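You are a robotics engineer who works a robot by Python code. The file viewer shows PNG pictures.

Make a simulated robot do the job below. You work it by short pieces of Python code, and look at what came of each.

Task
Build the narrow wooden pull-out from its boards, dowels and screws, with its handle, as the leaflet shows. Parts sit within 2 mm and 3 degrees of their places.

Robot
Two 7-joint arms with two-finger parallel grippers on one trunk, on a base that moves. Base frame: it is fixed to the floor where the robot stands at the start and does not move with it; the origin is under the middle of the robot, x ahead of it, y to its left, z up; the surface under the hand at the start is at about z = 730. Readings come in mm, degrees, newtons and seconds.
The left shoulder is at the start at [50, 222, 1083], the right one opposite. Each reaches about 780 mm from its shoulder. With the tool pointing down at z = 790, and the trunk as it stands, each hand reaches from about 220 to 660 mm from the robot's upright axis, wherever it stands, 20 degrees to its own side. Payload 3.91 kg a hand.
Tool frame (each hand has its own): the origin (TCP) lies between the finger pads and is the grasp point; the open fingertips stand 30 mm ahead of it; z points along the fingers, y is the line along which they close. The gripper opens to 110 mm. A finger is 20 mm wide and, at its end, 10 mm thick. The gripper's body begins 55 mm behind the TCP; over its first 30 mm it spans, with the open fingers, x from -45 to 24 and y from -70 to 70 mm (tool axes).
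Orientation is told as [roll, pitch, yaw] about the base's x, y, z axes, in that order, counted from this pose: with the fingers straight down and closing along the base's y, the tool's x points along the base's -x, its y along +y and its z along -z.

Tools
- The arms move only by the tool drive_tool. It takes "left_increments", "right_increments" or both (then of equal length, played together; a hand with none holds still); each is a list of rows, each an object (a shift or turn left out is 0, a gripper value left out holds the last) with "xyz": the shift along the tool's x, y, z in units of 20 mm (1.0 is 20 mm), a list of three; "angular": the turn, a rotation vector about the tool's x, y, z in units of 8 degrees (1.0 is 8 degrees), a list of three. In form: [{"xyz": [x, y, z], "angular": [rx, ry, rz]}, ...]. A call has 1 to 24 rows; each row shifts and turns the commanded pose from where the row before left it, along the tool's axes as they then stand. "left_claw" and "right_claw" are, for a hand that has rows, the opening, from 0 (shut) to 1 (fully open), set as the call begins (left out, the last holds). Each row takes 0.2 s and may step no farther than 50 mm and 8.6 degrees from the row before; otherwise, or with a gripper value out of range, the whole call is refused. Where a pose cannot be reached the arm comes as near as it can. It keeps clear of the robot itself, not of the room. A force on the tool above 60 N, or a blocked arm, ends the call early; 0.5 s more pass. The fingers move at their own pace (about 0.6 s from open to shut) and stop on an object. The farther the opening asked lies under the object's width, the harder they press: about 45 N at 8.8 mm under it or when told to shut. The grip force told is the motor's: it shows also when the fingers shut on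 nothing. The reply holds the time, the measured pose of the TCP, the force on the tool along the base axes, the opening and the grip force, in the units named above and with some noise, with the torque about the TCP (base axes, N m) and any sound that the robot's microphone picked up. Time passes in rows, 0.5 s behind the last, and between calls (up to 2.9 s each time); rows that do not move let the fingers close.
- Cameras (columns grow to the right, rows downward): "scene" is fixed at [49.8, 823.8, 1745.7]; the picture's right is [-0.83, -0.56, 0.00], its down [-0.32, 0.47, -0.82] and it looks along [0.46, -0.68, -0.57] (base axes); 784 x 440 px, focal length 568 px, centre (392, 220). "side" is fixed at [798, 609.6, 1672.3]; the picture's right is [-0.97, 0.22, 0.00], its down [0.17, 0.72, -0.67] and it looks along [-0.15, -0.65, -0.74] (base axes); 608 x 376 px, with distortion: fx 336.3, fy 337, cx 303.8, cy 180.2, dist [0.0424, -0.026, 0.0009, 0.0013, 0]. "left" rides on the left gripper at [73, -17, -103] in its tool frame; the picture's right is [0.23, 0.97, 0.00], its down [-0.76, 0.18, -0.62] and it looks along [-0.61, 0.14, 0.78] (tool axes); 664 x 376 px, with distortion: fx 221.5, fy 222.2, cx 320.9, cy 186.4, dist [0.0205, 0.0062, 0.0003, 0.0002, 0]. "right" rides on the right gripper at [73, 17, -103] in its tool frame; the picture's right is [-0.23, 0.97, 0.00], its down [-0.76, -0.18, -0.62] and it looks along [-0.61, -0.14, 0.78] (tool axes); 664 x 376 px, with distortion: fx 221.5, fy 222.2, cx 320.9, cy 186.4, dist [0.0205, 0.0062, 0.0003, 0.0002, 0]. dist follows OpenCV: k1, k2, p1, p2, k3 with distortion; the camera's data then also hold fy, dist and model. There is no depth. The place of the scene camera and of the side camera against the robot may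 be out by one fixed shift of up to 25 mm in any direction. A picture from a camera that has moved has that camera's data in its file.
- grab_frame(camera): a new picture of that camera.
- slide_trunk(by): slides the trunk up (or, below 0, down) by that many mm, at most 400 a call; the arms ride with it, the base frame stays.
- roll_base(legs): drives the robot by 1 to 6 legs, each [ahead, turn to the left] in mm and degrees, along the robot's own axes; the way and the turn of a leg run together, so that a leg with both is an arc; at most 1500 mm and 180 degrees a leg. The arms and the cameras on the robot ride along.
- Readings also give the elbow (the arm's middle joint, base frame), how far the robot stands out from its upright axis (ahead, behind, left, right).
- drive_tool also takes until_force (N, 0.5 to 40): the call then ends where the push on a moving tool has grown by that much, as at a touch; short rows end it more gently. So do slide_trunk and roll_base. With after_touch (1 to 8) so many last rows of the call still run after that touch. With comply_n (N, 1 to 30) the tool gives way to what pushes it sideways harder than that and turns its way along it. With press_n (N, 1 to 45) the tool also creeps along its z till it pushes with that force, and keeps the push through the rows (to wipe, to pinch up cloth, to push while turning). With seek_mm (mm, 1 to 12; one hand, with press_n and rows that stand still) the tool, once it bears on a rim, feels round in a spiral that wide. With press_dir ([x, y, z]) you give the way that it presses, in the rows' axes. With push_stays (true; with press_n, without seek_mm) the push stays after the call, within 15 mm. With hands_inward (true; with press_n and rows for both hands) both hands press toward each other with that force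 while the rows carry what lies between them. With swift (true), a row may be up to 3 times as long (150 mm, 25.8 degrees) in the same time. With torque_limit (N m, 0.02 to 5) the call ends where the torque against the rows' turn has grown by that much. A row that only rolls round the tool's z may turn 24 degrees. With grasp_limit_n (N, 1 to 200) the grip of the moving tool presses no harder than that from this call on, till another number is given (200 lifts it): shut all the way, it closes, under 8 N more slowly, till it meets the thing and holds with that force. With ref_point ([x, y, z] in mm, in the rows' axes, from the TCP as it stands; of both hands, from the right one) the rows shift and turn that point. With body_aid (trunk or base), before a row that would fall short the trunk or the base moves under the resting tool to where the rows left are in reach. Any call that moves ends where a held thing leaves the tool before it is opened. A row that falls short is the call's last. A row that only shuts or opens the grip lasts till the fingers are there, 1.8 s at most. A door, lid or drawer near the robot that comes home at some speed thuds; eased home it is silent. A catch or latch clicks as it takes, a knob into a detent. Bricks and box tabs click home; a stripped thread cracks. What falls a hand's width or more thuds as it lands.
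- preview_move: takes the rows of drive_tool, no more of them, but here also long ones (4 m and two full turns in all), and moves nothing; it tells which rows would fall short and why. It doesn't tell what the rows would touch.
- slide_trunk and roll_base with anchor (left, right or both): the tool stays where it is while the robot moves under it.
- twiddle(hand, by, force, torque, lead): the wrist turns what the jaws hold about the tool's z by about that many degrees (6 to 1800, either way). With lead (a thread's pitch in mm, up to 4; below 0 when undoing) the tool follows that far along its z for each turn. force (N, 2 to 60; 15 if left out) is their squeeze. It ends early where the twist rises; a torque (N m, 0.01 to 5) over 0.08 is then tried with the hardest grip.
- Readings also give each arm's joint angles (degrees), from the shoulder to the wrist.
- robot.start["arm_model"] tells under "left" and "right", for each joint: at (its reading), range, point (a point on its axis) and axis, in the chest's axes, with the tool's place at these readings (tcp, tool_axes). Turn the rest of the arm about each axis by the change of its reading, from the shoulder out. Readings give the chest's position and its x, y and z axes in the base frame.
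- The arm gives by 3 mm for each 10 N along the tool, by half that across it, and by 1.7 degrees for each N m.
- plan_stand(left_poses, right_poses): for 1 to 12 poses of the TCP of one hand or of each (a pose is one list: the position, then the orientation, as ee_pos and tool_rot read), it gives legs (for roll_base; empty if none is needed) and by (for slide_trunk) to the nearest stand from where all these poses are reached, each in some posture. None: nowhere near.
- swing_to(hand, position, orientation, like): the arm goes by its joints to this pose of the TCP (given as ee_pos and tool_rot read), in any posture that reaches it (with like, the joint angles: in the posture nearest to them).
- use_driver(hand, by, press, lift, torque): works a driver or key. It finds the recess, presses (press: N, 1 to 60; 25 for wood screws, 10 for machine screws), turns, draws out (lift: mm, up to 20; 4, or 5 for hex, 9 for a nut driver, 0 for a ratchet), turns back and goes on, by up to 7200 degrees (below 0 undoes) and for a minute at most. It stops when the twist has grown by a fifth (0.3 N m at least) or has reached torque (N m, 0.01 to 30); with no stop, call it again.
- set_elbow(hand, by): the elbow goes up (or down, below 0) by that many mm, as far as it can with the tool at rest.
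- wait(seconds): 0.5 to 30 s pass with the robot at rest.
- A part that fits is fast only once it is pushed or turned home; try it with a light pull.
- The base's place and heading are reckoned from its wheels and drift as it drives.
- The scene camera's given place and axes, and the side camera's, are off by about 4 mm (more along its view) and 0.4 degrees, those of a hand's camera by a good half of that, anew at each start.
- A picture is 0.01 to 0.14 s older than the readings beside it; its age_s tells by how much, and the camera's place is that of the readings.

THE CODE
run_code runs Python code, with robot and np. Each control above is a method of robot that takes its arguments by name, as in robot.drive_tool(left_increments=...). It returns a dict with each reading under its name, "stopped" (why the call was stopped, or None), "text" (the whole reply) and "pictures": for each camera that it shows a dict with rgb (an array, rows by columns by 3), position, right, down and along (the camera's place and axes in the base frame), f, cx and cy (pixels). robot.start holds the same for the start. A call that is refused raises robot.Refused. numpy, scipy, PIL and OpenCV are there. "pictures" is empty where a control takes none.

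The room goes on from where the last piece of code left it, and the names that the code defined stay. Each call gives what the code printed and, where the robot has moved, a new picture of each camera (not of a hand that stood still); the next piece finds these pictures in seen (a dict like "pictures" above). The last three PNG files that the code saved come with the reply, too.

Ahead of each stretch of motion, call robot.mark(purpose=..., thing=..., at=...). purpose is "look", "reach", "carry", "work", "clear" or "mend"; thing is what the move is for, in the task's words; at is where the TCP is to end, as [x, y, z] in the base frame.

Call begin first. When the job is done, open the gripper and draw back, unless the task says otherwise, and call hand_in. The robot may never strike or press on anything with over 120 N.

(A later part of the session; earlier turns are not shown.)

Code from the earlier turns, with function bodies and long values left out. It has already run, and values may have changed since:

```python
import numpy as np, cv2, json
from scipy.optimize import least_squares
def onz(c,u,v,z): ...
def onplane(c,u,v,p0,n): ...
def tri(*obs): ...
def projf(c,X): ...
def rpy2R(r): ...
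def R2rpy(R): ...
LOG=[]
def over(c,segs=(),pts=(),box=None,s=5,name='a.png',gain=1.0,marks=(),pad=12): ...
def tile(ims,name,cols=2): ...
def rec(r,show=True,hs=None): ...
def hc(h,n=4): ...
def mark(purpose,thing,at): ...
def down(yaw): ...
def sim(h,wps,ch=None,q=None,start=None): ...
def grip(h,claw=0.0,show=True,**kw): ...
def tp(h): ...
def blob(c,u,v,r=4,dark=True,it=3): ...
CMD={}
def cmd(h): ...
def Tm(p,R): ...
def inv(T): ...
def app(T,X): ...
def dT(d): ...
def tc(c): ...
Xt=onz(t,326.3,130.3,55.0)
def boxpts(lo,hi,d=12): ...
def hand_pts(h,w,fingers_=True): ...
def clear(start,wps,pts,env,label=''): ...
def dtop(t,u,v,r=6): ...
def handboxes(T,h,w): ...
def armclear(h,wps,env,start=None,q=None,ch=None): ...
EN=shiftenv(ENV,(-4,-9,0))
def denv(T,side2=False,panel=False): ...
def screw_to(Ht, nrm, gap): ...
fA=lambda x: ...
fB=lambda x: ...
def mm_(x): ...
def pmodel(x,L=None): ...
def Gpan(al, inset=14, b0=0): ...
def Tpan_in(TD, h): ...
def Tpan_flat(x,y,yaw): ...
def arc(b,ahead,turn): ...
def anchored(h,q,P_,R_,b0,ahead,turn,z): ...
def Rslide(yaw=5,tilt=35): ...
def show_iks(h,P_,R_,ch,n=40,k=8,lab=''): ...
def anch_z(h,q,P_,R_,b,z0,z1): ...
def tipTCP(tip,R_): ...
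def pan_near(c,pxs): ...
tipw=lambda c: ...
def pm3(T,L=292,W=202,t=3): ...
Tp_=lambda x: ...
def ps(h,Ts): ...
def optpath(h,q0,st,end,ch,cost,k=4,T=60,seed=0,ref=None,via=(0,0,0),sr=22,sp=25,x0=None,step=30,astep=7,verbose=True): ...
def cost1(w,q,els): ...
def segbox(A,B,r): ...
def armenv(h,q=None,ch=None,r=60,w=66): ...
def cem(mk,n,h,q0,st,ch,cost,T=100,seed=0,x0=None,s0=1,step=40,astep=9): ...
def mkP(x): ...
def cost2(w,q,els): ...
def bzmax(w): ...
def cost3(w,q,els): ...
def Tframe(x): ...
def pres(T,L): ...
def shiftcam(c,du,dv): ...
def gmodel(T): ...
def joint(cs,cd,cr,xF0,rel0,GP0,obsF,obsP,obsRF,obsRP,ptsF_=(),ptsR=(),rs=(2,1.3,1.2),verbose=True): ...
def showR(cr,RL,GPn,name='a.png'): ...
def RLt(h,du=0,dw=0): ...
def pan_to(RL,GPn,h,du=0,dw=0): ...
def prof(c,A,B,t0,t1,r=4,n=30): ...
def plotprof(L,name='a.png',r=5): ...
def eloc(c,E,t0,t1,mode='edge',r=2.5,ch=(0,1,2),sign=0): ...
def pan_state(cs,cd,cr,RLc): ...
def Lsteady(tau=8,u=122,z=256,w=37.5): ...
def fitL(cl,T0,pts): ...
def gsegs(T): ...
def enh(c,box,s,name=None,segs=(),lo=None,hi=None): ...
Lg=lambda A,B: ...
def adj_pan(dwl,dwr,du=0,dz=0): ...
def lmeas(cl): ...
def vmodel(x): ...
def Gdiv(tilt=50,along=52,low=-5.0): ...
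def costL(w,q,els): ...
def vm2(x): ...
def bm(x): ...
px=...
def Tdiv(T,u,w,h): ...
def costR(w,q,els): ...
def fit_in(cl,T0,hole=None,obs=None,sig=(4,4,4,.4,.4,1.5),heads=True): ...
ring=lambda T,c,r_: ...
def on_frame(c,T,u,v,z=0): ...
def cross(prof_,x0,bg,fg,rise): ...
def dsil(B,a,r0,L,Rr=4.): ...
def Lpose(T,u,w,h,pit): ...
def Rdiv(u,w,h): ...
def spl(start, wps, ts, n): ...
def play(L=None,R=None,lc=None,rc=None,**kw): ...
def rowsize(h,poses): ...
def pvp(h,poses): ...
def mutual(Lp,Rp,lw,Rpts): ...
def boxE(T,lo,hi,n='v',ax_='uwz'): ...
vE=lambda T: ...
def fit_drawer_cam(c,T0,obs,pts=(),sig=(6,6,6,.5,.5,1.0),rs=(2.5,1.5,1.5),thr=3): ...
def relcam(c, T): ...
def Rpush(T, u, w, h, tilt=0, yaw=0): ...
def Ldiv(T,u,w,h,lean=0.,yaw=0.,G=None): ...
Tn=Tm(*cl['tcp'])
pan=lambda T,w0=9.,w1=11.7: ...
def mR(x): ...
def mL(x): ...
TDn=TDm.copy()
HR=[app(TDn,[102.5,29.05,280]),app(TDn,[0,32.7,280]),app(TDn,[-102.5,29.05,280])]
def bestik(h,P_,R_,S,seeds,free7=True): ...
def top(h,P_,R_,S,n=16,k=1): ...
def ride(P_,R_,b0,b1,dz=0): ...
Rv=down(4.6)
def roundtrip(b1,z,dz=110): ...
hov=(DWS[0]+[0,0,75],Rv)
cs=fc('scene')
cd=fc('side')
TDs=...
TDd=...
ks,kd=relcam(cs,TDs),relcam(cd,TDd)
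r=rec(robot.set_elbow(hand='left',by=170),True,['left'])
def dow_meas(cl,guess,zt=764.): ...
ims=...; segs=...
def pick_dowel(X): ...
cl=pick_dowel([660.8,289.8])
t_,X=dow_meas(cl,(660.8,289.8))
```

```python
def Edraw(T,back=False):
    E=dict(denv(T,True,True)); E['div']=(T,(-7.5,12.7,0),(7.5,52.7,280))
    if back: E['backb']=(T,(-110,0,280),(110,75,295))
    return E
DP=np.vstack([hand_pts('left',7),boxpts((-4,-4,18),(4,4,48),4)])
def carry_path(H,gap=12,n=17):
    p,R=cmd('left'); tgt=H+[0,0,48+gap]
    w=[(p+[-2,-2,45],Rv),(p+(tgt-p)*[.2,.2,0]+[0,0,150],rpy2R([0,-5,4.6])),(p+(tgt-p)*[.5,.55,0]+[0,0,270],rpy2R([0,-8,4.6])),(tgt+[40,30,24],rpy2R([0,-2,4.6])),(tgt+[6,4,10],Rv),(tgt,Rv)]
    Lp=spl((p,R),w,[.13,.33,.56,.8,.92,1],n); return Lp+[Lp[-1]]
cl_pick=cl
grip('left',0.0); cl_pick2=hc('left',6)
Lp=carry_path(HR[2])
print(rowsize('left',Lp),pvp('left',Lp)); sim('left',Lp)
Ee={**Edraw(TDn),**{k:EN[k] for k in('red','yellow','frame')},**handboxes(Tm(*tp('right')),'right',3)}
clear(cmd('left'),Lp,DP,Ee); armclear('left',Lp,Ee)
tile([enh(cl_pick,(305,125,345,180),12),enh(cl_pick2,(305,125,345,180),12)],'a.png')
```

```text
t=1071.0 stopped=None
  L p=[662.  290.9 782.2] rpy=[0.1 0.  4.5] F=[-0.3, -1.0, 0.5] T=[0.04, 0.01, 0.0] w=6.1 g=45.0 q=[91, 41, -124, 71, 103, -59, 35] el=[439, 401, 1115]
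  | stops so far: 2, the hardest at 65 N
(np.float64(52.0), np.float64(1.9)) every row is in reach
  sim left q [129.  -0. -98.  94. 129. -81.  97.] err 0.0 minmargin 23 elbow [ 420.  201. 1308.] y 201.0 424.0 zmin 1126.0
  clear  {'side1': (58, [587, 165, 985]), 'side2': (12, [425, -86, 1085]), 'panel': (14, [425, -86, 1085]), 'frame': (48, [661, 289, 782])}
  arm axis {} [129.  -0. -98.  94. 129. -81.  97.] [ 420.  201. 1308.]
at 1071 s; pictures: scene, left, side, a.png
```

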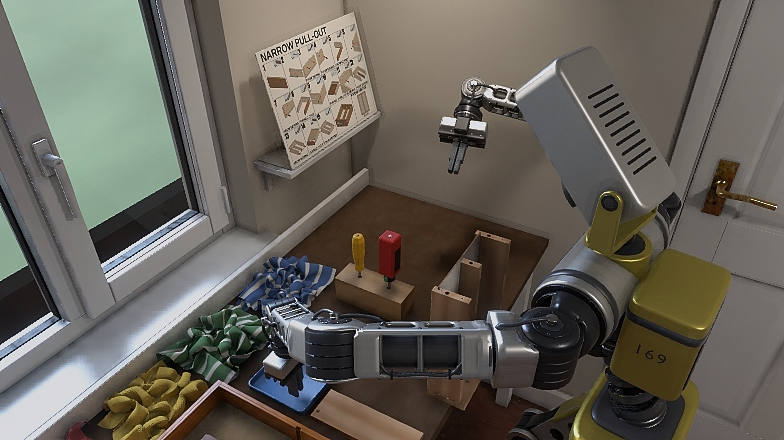

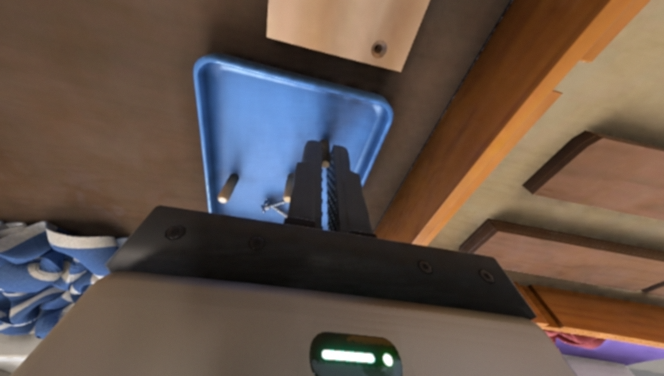

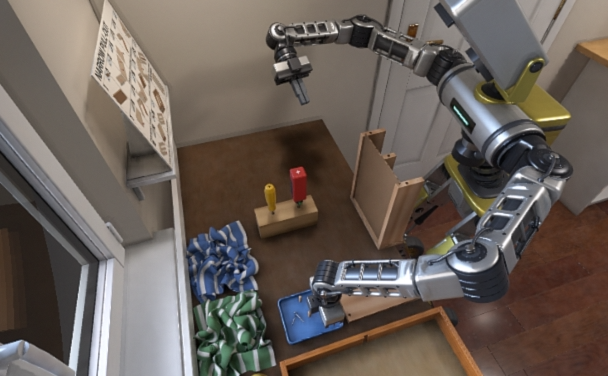

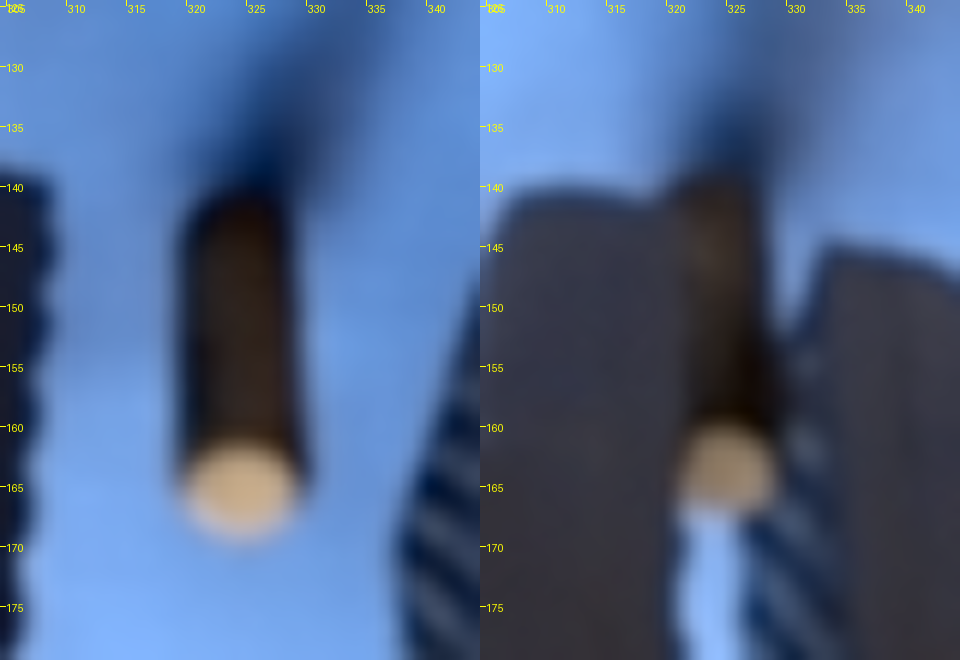

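```python
Lp=carry_path(HR[2],n=19); print(rowsize('left',Lp))
mark('carry','dowel',Lp[-1][0])
r=play(L=Lp)
cl=hc('left',8); over(cl,box=(0,0,664,376),s=2,name='a.png'); enh(cl,(270,90,380,190),9,name='b.png');
```

```text
(np.float64(46.5), np.float64(1.8))
t=1075.2 stopped=None
  L p=[ 424.9  -87.4 1084.9] rpy=[-0.1 -0.2  4.6] F=[0.5, 0.6, 0.2] T=[0.03, 0.01, 0.0] w=6.1 g=44.7 q=[129, 0, -98, 94, 129, -81, 97] el=[419, 202, 1308]
  | stops so far: 2, the hardest at 65 N
  err left [0.2 1.8 0.1] 0.17
at 1075 s; pictures: scene, left, side, a.png, b.png
```

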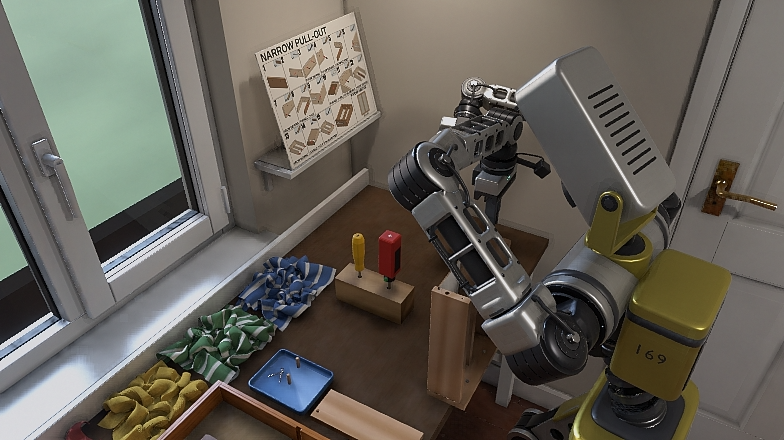

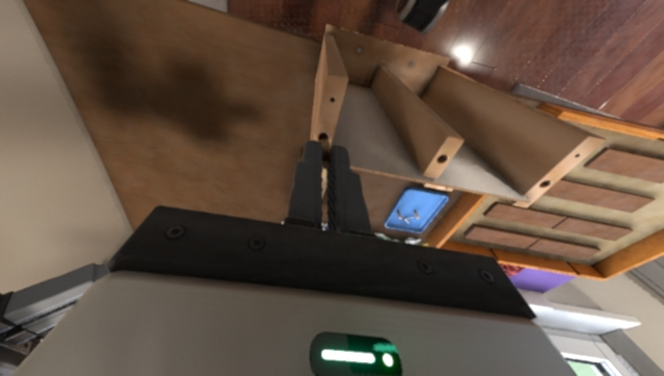

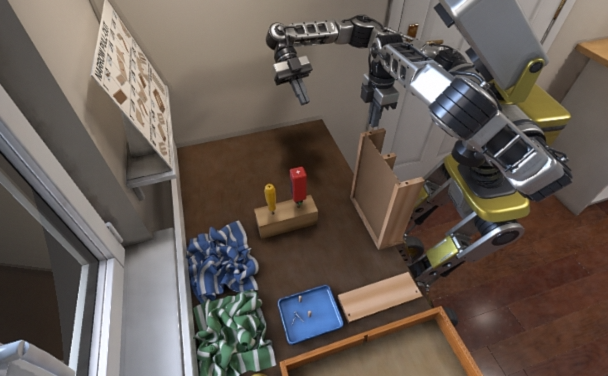

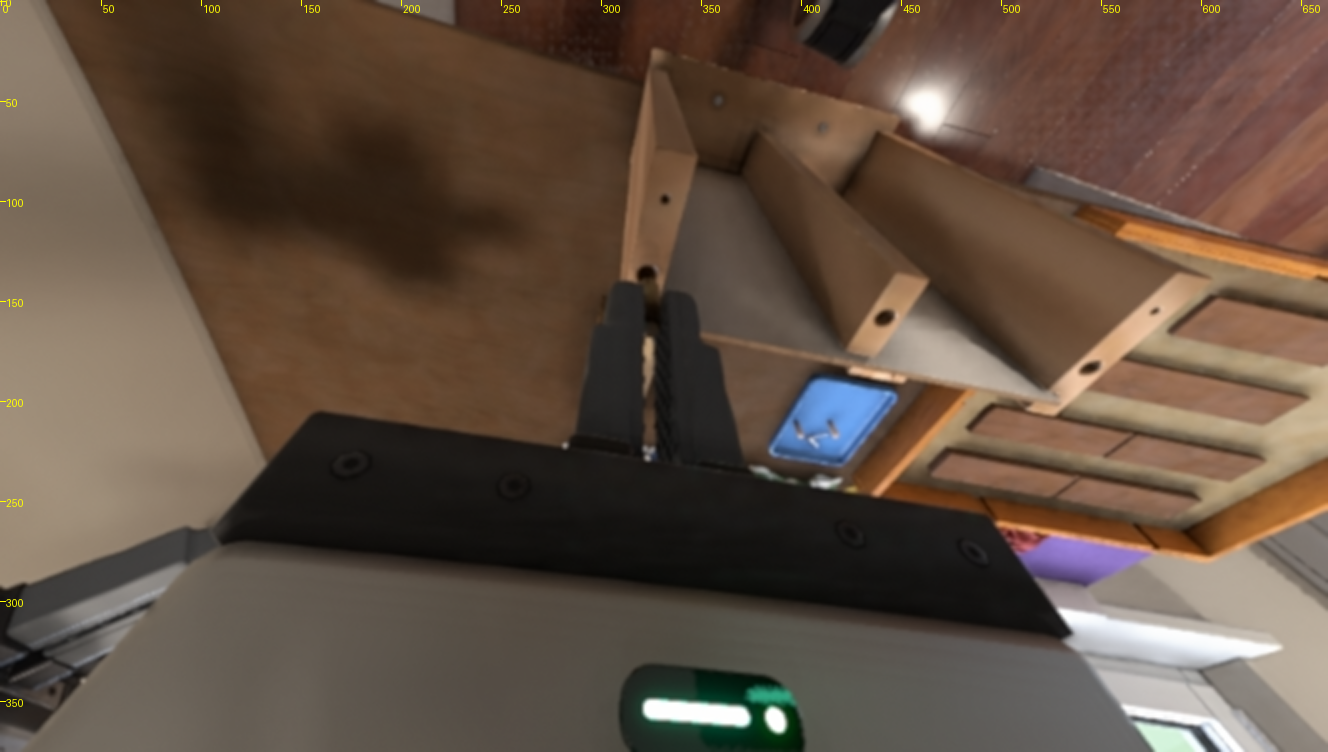

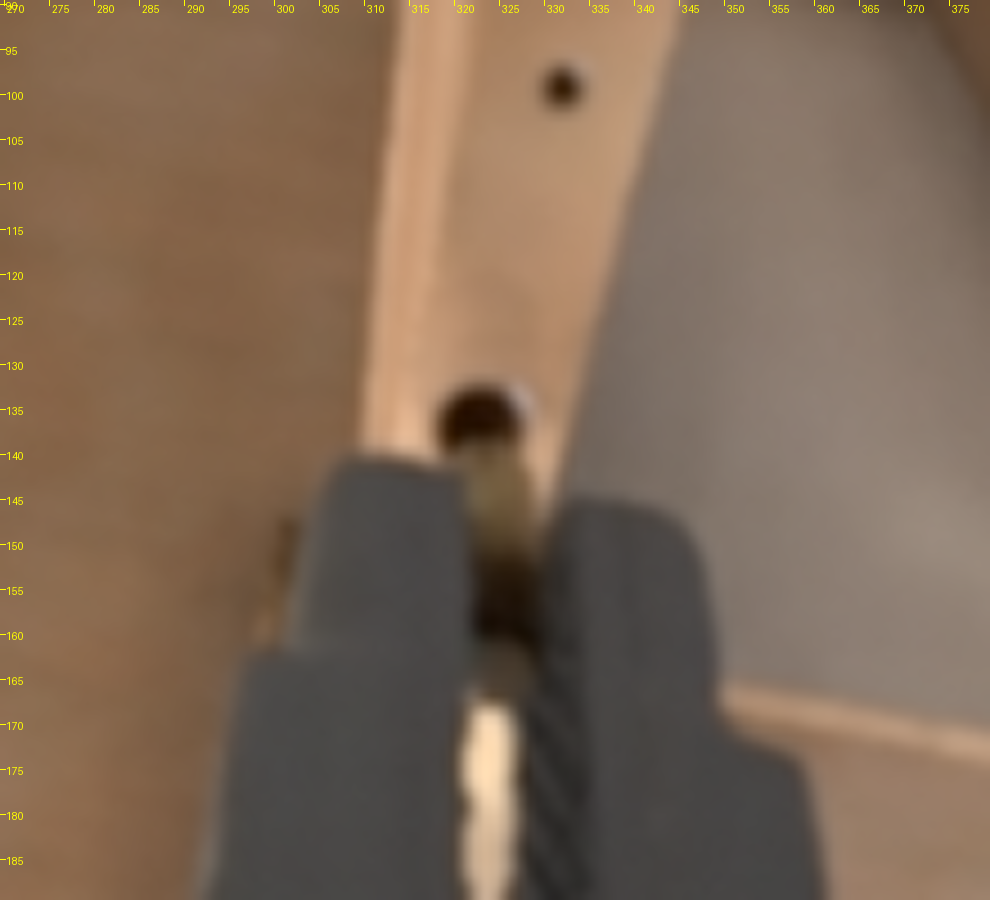

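```python
TOPP={'h1':([102.5,29.05,280],8,.25),'h2':([-102.5,29.05,280],8,.25),'hd':([0,32.7,280],8,.25),'p1':([102.5,59.1,280],4,.25),'p2':([-102.5,59.1,280],4,.25),'m1':([48,66.3,2],5,.6),'m2':([-48,66.3,2],5,.6)}
def fit_top(c,T0,names,man={},edges=(),it=2,sig=(6,6,5,.3,.3,1.),dw=()):
    T=T0
    for _ in range(it):
        P=[];U=[];W=[]
        for k in names:
            p_,r_,w_=TOPP[k]; P.append(p_); W.append(w_); U.append(blob(c,*projf(c,app(T,p_))[0],r_,dark=k[0]!='m'))
        for k,(uv,w_) in man.items(): P.append(TOPP[k][0] if isinstance(k,str) else k); U.append(uv); W.append(w_)
        P=np.array(P,float);U=np.array(U,float);W=np.array(W)[:,None]
        Tl=T0@dT([0,0,280,0,0,0]); Pl=P-[0,0,280]
        f=lambda x:np.r_[((projf(c,app(Tl@dT(x),Pl))-U)/W).ravel(),x/np.array(sig)]
        s=least_squares(f,np.zeros(6)); T=Tl@dT(s.x)@dT([0,0,-280,0,0,0])
    print('fit',s.x.round(2),dict(zip(list(names)+list(man),(projf(c,app(T,P))-U).round(2).tolist())))
    return T
TE=fit_top(cl,TDn,['h1','hd','p1','p2','m1','m2'],man={'h2':((323.0,136.9),.5)})
Tn=Tm(*cl['tcp']); print(app(TE,[0,0,280]).round(1))
def dowel_in_hand(c,zt=18.2):
    t_=tc(c); px=dtop(t_,324.7,163.6,5); X=onplane(t_,*px,[0,0,zt],[0,0,1.]); return px,X
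px,Xt=dowel_in_hand(cl_pick2); print(px,Xt.round(2))
t_=tc(cl_pick2)
segs=[ring(np.eye(4),Xt,2.6),ring(np.eye(4),Xt+[0,0,4],4),ring(np.eye(4),Xt+[0,0,26],4),ring(np.eye(4),Xt+[0,0,30],2.6)]
tile([enh(t_,(308,125,342,175),14,segs=segs),enh(tc(cl),(308,125,342,175),14,segs=segs+[ring(inv(Tn)@TE,[-102.5,29.05,280],4)])],'a.png')
Bt=Xt+[0,0,30]; print('foot in drawer',app(inv(TE)@Tn,Bt).round(2),(inv(TE)@Tn)[:3,2].round(3))
```

```text
Traceback (most recent call last):
  File "code442", line 15, in <module>
    TE=fit_top(cl,TDn,['h1','hd','p1','p2','m1','m2'],man={'h2':((323.0,136.9),.5)})
  File "code442", line 7, in fit_top
    p_,r_,w_=TOPP[k]; P.append(p_); W.append(w_); U.append(blob(c,*projf(c,app(T,p_))[0],r_,dark=k[0]!='m'))
                                                           ~~~~^^^^^^^^^^^^^^^^^^^^^^^^^^^^^^^^^^^^^^^^^^^^
  File "code42", line 5, in blob
    x0,y0=int(round(u))-r-2,int(round(v))-r-2; P=im[max(y0,0):y0+2*r+5,max(x0,0):x0+2*r+5]; yy,xx=np.mgrid[max(y0,0):max(y0,0)+P.shape[0],max(x0,0):max(x0,0)+P.shape[1]]
              ~~~~~^^^
ValueError: cannot convert float NaN to integer
at 1075 s; pictures: none, as the robot has not moved
```

```python
T0=fit_top(cl,TDn,[],man={'h2':((323.0,136.9),.5),'p2':((332,99.2),.5),'hd':((442,158.5),.5),'h1':((545,183.5),.5),'p1':((577,155),.5)},it=1)
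TE=fit_top(cl,T0,['h1','hd','p1','p2','m1','m2'],man={'h2':((323.0,136.9),.5)})
Tn=Tm(*cl['tcp']); print(app(TE,[0,0,280]).round(1),app(TDn,[0,0,280]).round(1),R2rpy(TE[:3,:3]@down(0)).round(2))
def dowel_in_hand(c,zt=18.2):
    t_=tc(c); px=dtop(t_,324.7,163.6,5); X=onplane(t_,*px,[0,0,zt],[0,0,1.]); return px,X
px,Xt=dowel_in_hand(cl_pick2); print(px,Xt.round(2))
t_=tc(cl_pick2)
segs=[ring(np.eye(4),Xt,2.6),ring(np.eye(4),Xt+[0,0,4],4),ring(np.eye(4),Xt+[0,0,26],4),ring(np.eye(4),Xt+[0,0,30],2.6)]
tile([enh(t_,(308,125,342,175),14,segs=segs),enh(tc(cl),(308,125,342,175),14,segs=segs+[ring(inv(Tn)@TE,[-102.5,29.05,280],4)])],'a.png')
Bt=Xt+[0,0,30]; print('foot in drawer',app(inv(TE)@Tn,Bt).round(2),(inv(TE)@Tn)[:3,2].round(3))
```

```text
fit [-1.99 -2.49 -1.57 -0.08 -0.06 -0.05] {'h2': [-0.3, 0.24], 'p2': [0.36, -0.03], 'hd': [-0.11, -0.19], 'h1': [-0.42, 0.01], 'p1': [0.38, -0.03]}
fit [-0.43  0.14  0.64  0.19  0.39 -0.09] {'h1': [-0.32, -0.03], 'hd': [0.09, -0.03], 'p1': [0.2, -0.18], 'p2': [0.08, -0.01], 'm1': [2.13, 2.95], 'm2': [-0.87, -1.72], 'h2': [-0.69, 0.63]}
[ 448.3   16.7 1024.1] [ 445.8   18.9 1025. ] [ 0.11  0.33 94.46]
[324.76 165.45] [-0.59  0.64 18.2 ]
foot in drawer [-101.43   30.78  291.96] [ 0.01 -0.01 -1.  ]
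at 1075 s; pictures: a.png
```

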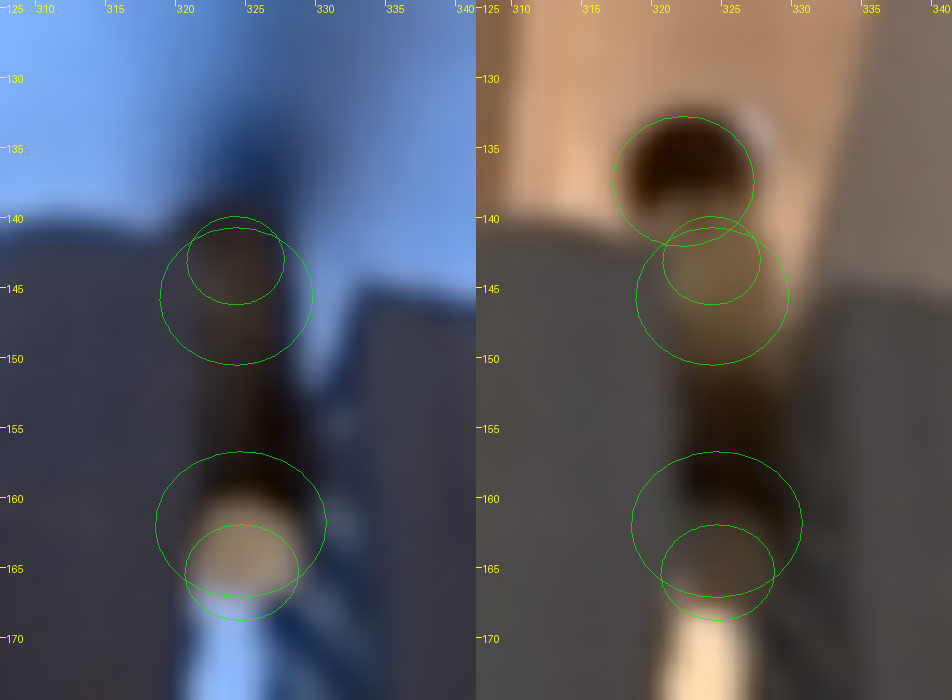

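```python
TE=fit_top(cl,T0,['h1','hd','p1','p2'],man={'h2':((322.8,136.6),.25)})
Xt=onplane(t_,324.5,163.6,[0,0,18.2],[0,0,1.]); Bt=Xt+[0,-0.15,30]; print(Bt.round(2))
ft=app(inv(TE)@Tn,Bt); print('foot in drawer',ft.round(2),(inv(TE)@Tn)[:3,2].round(3),app(TE,[0,0,280]).round(1))
print('hole by ray',on_frame(cl,TE,322.8,136.6,280).round(2))
```

```text
fit [-0.01 -0.16 -0.25 -0.03 -0.13 -0.01] {'h1': [-0.15, 0.14], 'hd': [-0.21, -0.28], 'p1': [0.17, -0.06], 'p2': [0.28, -0.21], 'h2': [-0.15, 0.43]}
[ 0.73  0.01 48.2 ]
foot in drawer [-102.34   32.49  293.89] [-0.01 -0.   -1.  ] [ 448.6   17.1 1023.2]
hole by ray [-102.49   29.44  280.  ]
at 1075 s; pictures: none, as the robot has not moved
```

```python
def lower_dowel(du,dw,h,T,depth=12,uf=4):
    p,R=cmd('left'); d=T[:3,:3]@np.array([du,dw,0]); z=[-(h-3)*.3,-(h-3)*.7,-(h-3),-(h-1.5),-h]+list(-h-np.arange(1.5,depth+.1,1.75)); fr=[.5,.9]+[1]*30
    Lp=[(p+d*f_+[0,0,z_],R) for f_,z_ in zip(fr,z)]
    mark('carry','dowel',Lp[-1][0]); z0=tp('left')[0][2]
    r=play(L=Lp,until_force=uf); print('went',round(z0-tp('left')[0][2],1),'of gap',h); return r
r=lower_dowel(-0.15,-3.2,13.9,TE)
cl=hc('left',8); enh(cl,(270,90,380,190),9,name='b.png');
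```

```text
t=1077.4 stopped=stopped in row 9 (left hand): the force on the tool changed by as much as was asked; the commanded pose now lies on the row's line, as far along as the tool got
  L p=[ 426.2  -85.1 1069.4] rpy=[ 0.  -0.1  4.6] F=[-0.9, -1.1, 0.1] T=[0.04, 0.03, 0.02] w=6.1 g=45.3 q=[128, 0, -100, 95, 127, -79, 97] el=[425, 200, 1301]
  | stops so far: 2, the hardest at 65 N | stopped in row 9 (left hand): the force on the tool changed by as much as was asked; the commanded pose now lies on the row's line, as far along as the tool got
  err left [  2.1  -0.4 -10.3] 0.12
went 15.4 of gap 13.9
at 1077 s; pictures: scene, left, side, b.png
```

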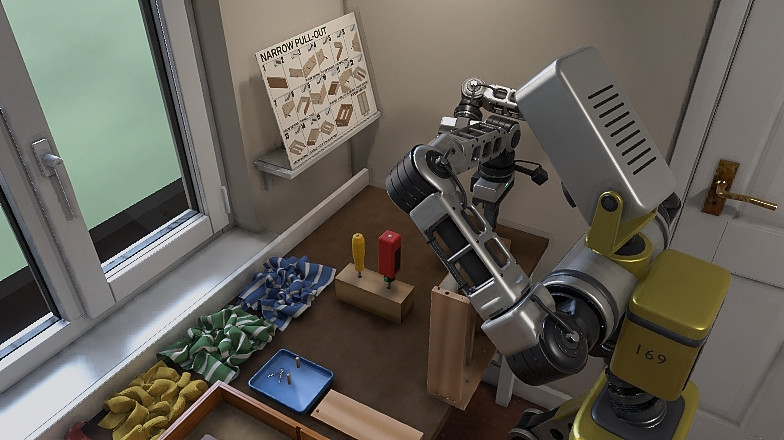

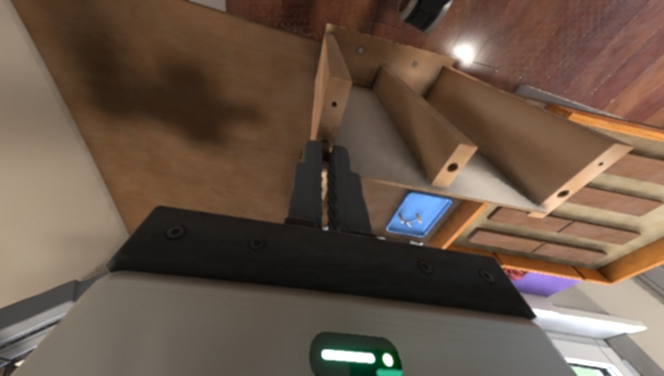

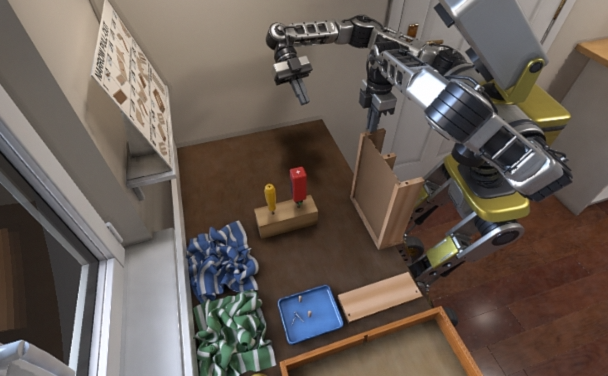

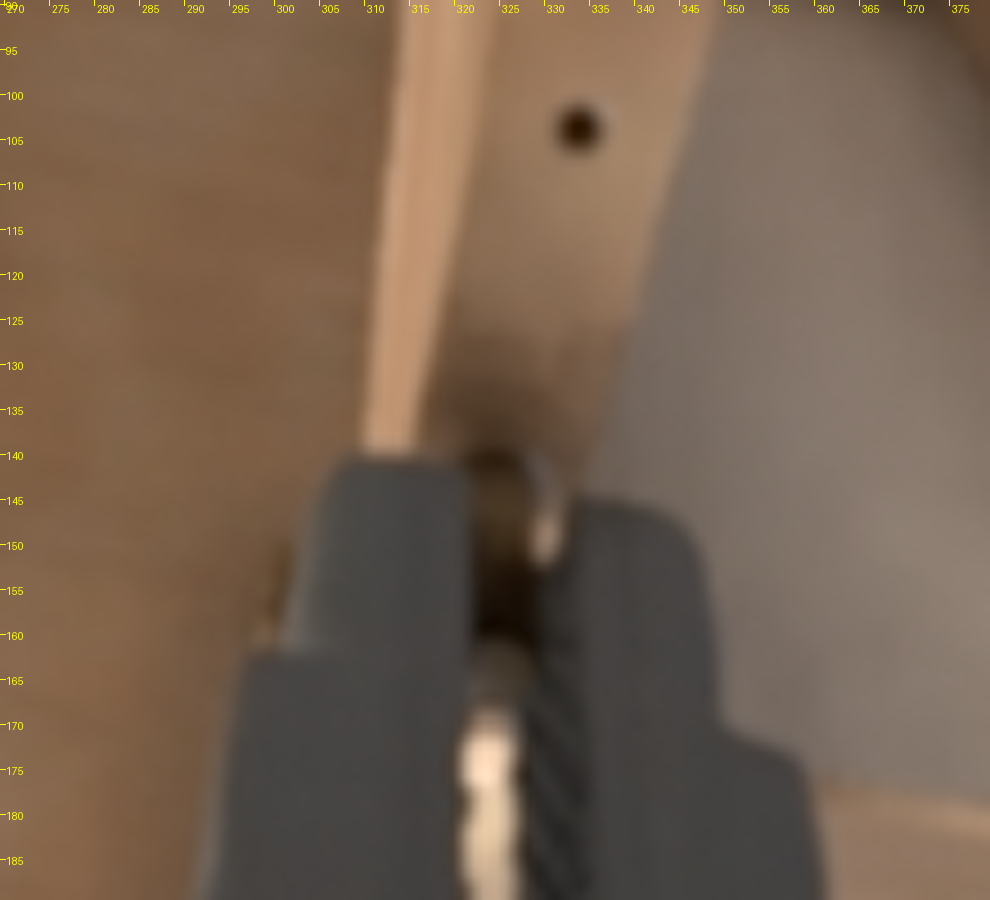

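```python
TE2=fit_top(cl,TE,['h1','hd','p1','p2']); Tn=Tm(*cl['tcp'])
print('foot in drawer',app(inv(TE2)@Tn,Bt).round(2),app(TE2,[0,0,280]).round(1))
segs=[ring(np.eye(4),Xt,2.6),ring(np.eye(4),Bt-[0,0,4],4),ring(np.eye(4),Bt,2.6)]
tile([enh(tc(cl),(308,125,342,175),14,segs=segs+[ring(inv(Tn)@TE2,[-102.5,29.05,280],3.7)]),enh(tc(cl),(308,125,342,175),14)],'a.png')
```

```text
fit [ 2.12  0.88  1.55 -0.19  0.09 -0.02] {'h1': [-0.22, 0.07], 'hd': [-0.09, -0.06], 'p1': [0.2, -0.06], 'p2': [0.06, 0.04]}
foot in drawer [-102.25   30.19  276.84] [ 447.6   19.2 1024.7]
at 1077 s; pictures: a.png
```

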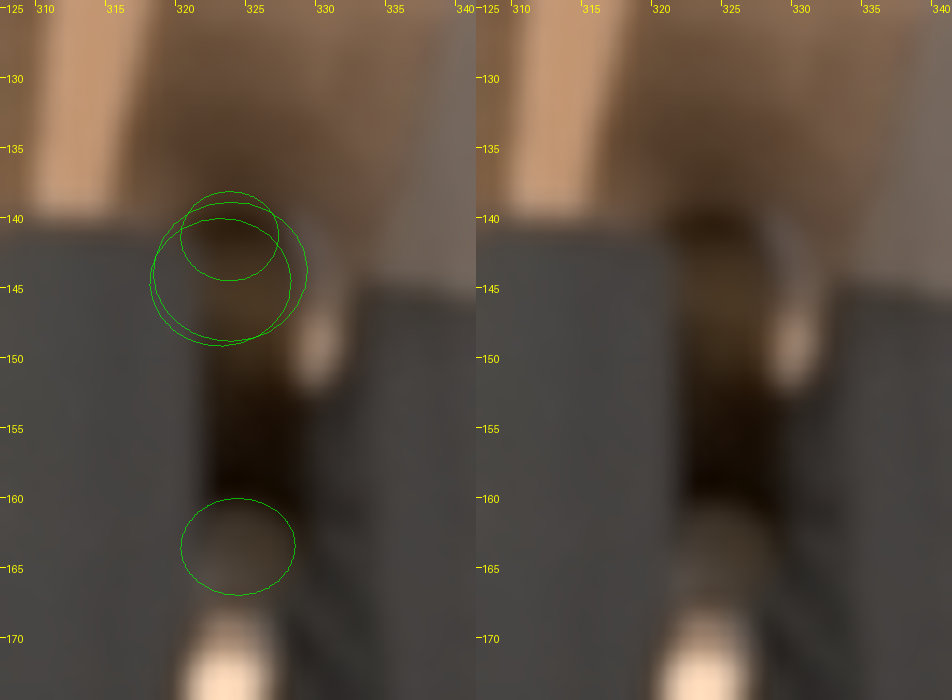

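```python
p,R=tp('left'); mark('work','dowel',p+[0,0,-14])
r=robot.drive_tool(left_increments=[{'xyz':[0,0,0]}]*7,press_n=28); rec(r,True,['left']); CMD.pop('left',None)
cl=hc('left',8); 
TE3=fit_top(cl,TE2,['h1','hd','p1','p2']); Tn=Tm(*cl['tcp']); print('foot in drawer (no slip)',app(inv(TE3)@Tn,Bt).round(2))
enh(cl,(290,110,360,190),11,name='b.png');
```

```text
t=1079.1 stopped=None
  L p=[ 425.8  -85.8 1058.1] rpy=[-0.5 -0.3  4.8] F=[-1.8, -0.4, 22.0] T=[0.05, 0.07, -0.01] w=6.2 g=45.1 q=[126, 0, -100, 96, 126, -78, 98] el=[427, 200, 1295]
  | stops so far: 2, the hardest at 65 N
fit [-0.76  0.78 -1.04 -0.05  0.06  0.08] {'h1': [-0.15, 0.16], 'hd': [-0.13, 0.08], 'p1': [0.14, -0.2], 'p2': [0.09, -0.01]}
foot in drawer (no slip) [-102.56   29.86  266.43]
at 1079 s; pictures: scene, left, side, b.png
```

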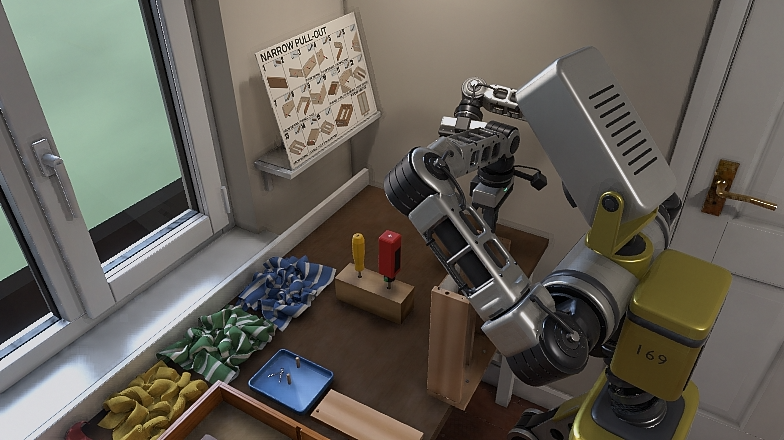

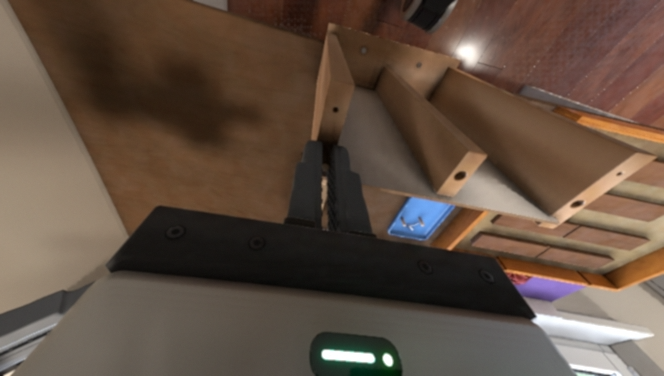

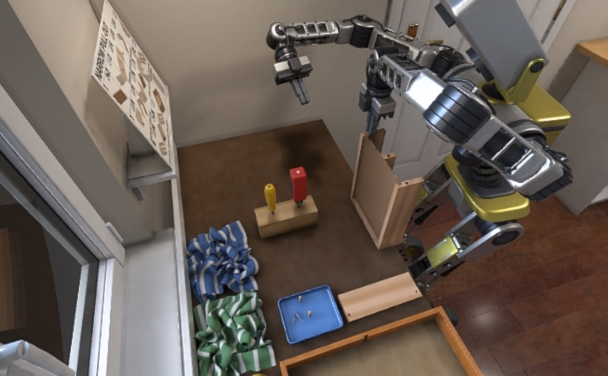

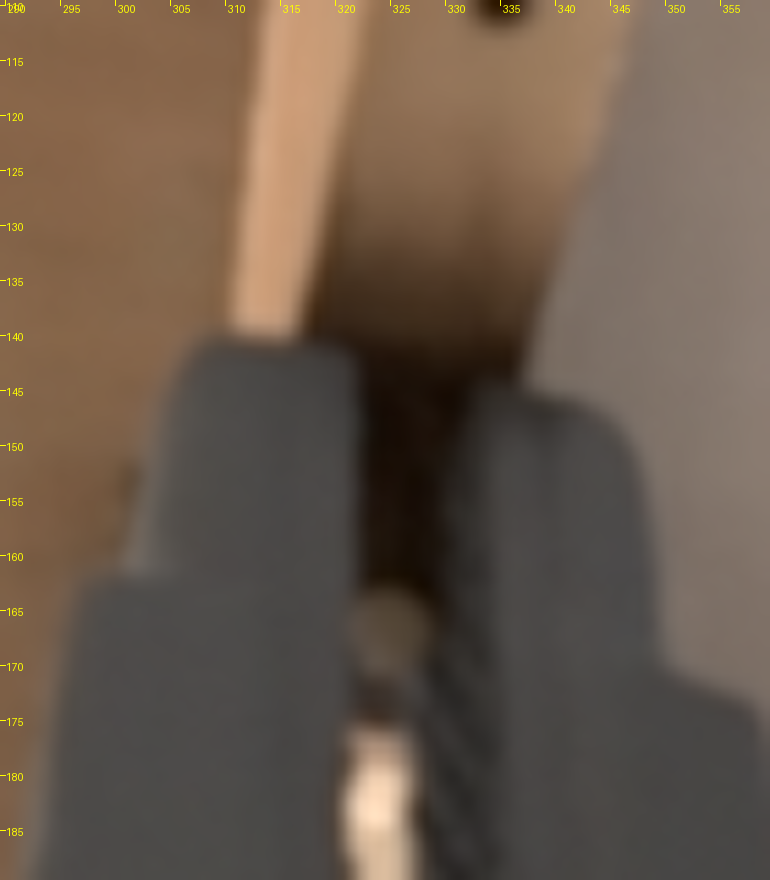

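```python
def push_home(F,proud_max=22.,ztip=None,T=None,n=11):
    p,R=cmd('left'); mark('work','dowel',p+[0,0,6])
    un=max(F,0)*0.36
    r=play(L=[(p+[0,0,un*.6],R),(p+[0,0,un],R)]); print('unloaded F',r['left_ft_force'])
    pm=tp('left')[0]; up=(280+proud_max+4)-app(inv(T),pm+R[:,2]*30)[2]; p1=p+[0,0,un]
    r=play(L=[(p1,R),(p1+[0,0,up*.5],R),(p1+[0,0,up],R)],lc=0.15)
    c1=hc('left',6)
    return c1
c1=push_home(22,T=TE3)
TE4=fit_top(c1,TE3,['h1','hd','p1','p2']); k1=relcam(c1,TE4)
segs=[ring(np.eye(4),[-102.5,29.05,280+z],r_) for z,r_ in((0,3.8),(10,2.6),(20,2.6))]
tile([enh(k1,(300,115,350,175),11,segs=segs),enh(k1,(300,115,350,175),11)],'a.png'); print(app(inv(TE4)@Tm(*c1['tcp']),[0,0,30]).round(1))
```

```text
t=1079.7 stopped=None
  L p=[ 427.1  -86.1 1058.3] rpy=[-0.1 -0.3  4.6] F=[-0.7, -1.2, 7.1] T=[-0.06, -0.03, 0.06] w=6.1 g=44.7 q=[126, 0, -100, 96, 126, -78, 98] el=[426, 198, 1295]
  | stops so far: 2, the hardest at 65 N
  err left [-1.3  0.3  7.7] 0.42
unloaded F [-0.7, -1.2, 7.1]
t=1082.0 stopped=None
  L p=[ 427.8  -86.2 1077.2] rpy=[ 0.2 -0.1  4.6] F=[0.2, 0.9, -0.7] T=[-0.01, -0.01, -0.01] w=16.3 g=0.1 q=[128, 0, -98, 94, 127, -81, 97] el=[422, 202, 1301]
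  | stops so far: 2, the hardest at 65 N
  err left [-2.   0.4 10. ] 0.75
fit [-1.54 -1.6   0.72  0.07  0.12 -0.18] {'h1': [0.03, 0.13], 'hd': [-0.12, 0.05], 'p1': [0.01, -0.14], 'p2': [0.07, -0.02]}
[-101.2   28.4  302.7]
at 1082 s; pictures: scene, left, side, a.png
```

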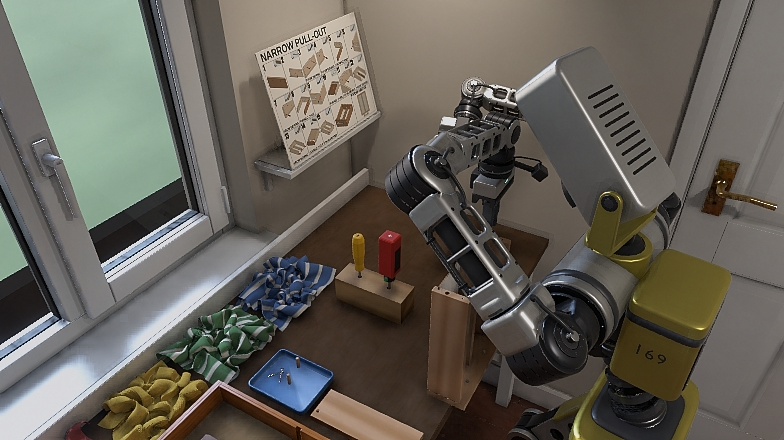

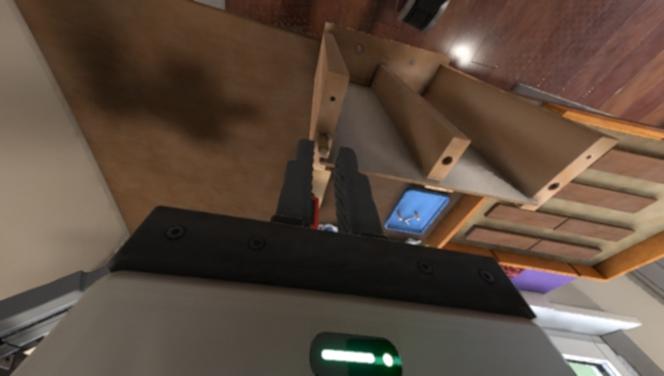

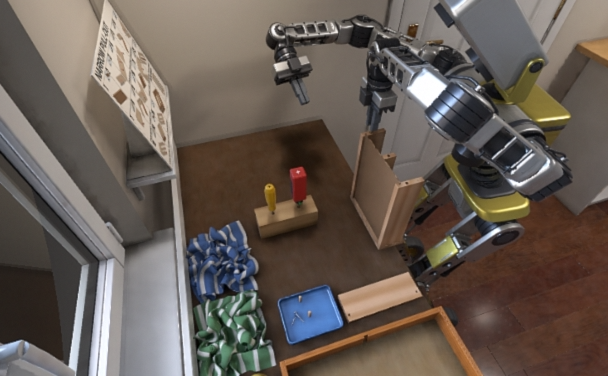

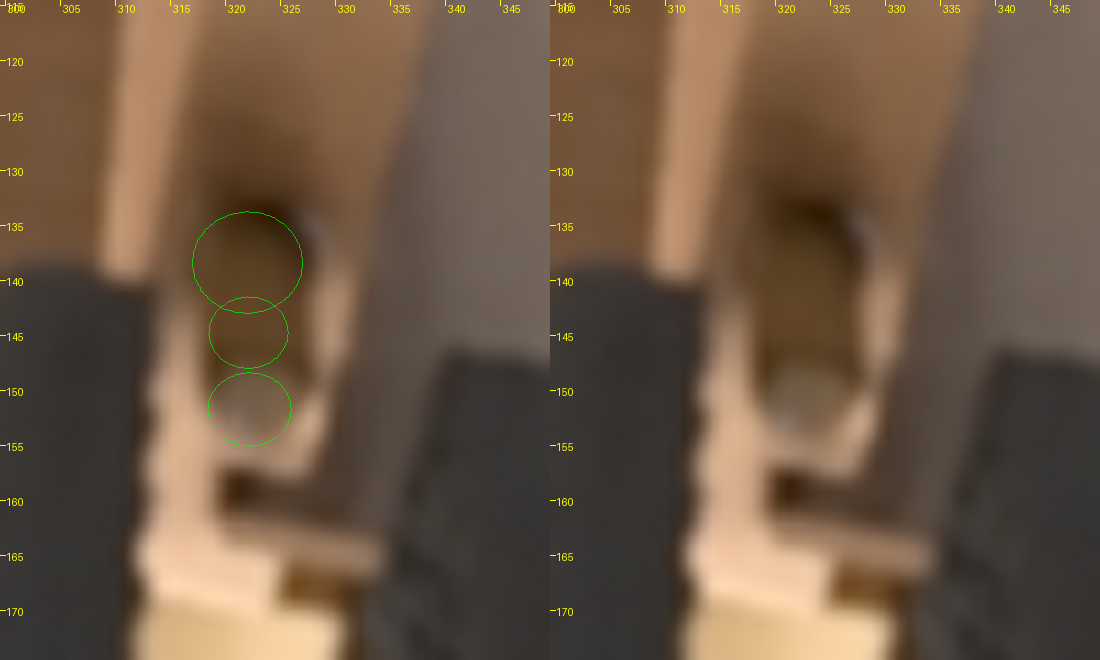

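```python
def tip_push(du=0,dw=0,T=None,n=12):
    p,R=cmd('left'); d=R.T@(T[:3,:3]@np.array([du,dw,0]))/20
    mark('work','dowel',p+[0,0,-12])
    r=robot.drive_tool(left_increments=[{'xyz':[float(d[0]),float(d[1]),0]}]+[{'xyz':[0,0,0]}]*(n-1),left_claw=0.01,press_n=45); rec(r,True,['left']); CMD.pop('left',None); return r
r=tip_push(-1.0,0.3,TE4)
cl=hc('left',8); TE5=fit_top(cl,TE4,['h1','hd','p1','p2']); print('tips',app(inv(TE5)@Tm(*cl['tcp']),[0,0,30]).round(1))
cr=hc('right',8); over(cr,box=(350,90,470,170),s=9,name='a.png');
```

```text
t=1084.6 stopped=None
  L p=[ 427.   -86.9 1065.8] rpy=[-0.8 -0.6  4.8] F=[1.6, 4.1, 43.6] T=[0.09, 0.04, -0.01] w=0.0 g=32.8 q=[126, 0, -99, 95, 125, -79, 98] el=[429, 201, 1295]
  | stops so far: 2, the hardest at 65 N
fit [-0.08  1.56  1.12 -0.16  0.17  0.09] {'h1': [-0.19, 0.05], 'hd': [-0.25, 0.13], 'p1': [0.22, -0.14], 'p2': [0.15, -0.03]}
tips [-102.2   27.8  290. ]
at 1085 s; pictures: scene, left, side, a.png
```

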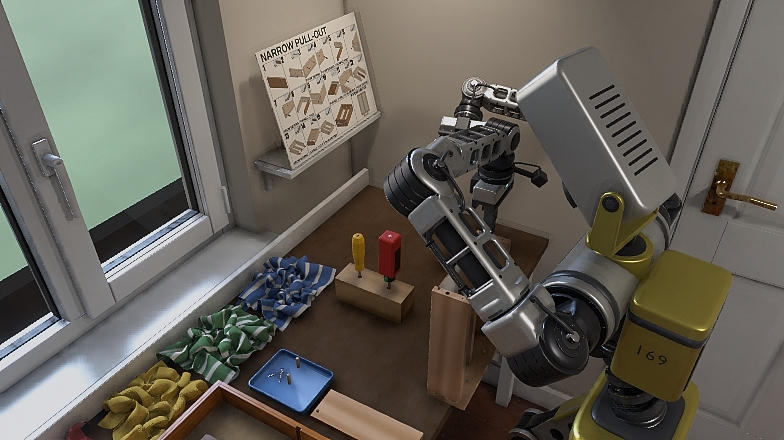

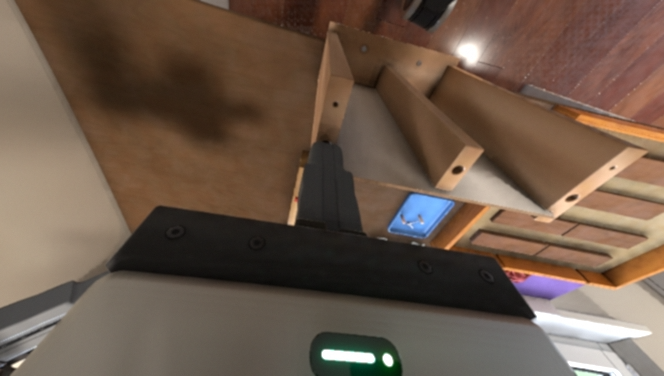

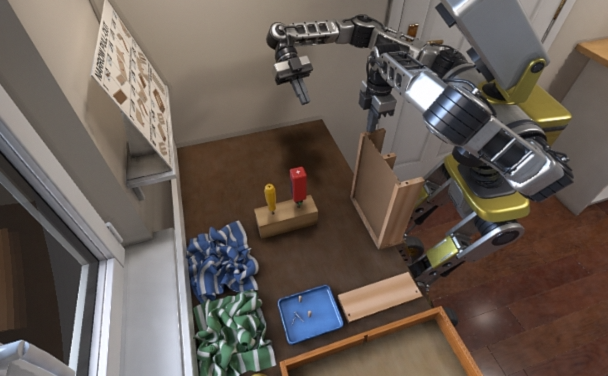

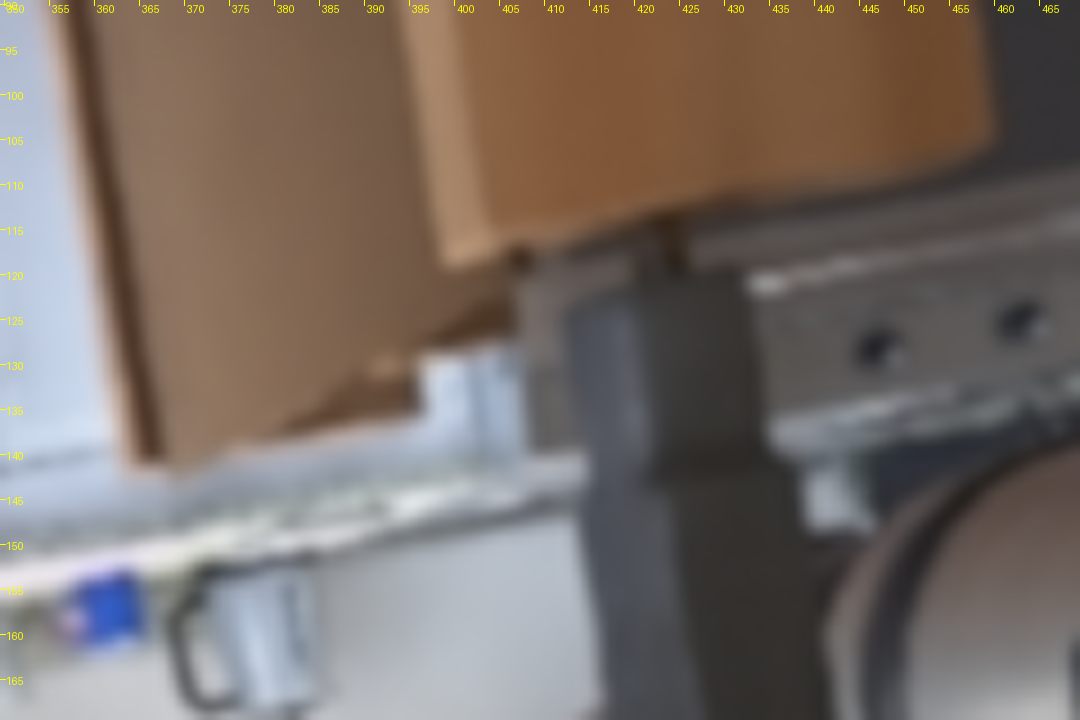

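```python
def fetch_path(X,n=20,push=18):
    pm,Rm=tp('left'); CMD['left']=(pm-[0,0,push],Rv)
    tgt=np.array([X[0],X[1],782.])-Rv@np.array([0.3,0.3,0]); d=pm-tgt
    w=[(pm+[0,0,8],Rv),(pm+[14,8,30],Rv),(pm+[60,40,36],rpy2R([0,-2,4.6])),(tgt+d*[.5,.5,0]+[0,0,265],rpy2R([0,-8,4.6])),(tgt+d*[.17,.17,0]+[0,0,140],rpy2R([0,-4,4.6])),(tgt+[0,0,42],Rv),(tgt+[0,0,12],Rv),(tgt,Rv)]
    Lp=spl(cmd('left'),w,[.09,.17,.27,.49,.68,.84,.93,1],n); return Lp+[Lp[-1]]
Lp=fetch_path((698.8,272.9),n=22)
print(rowsize('left',Lp),pvp('left',Lp))
Ee={**Edraw(TE5),**{k:EN[k] for k in('red','yellow','frame')}}
clear(tp('left'),Lp[2:],hand_pts('left',22),Ee); sim('left',Lp[2:])
```

```text
(np.float64(49.9), np.float64(1.6)) every row is in reach
  clear  {'side2': (11, [427, -87, 1066]), 'panel': (7, [427, -87, 1066]), 'frame': (54, [699, 273, 782])}
  sim left q [  87.   33. -119.   57.  105.  -63.   30.] err 0.0 minmargin 23 elbow [ 456.  368. 1096.] y 204.0 398.0 zmin 1096.0
at 1085 s; pictures: scene, side
```

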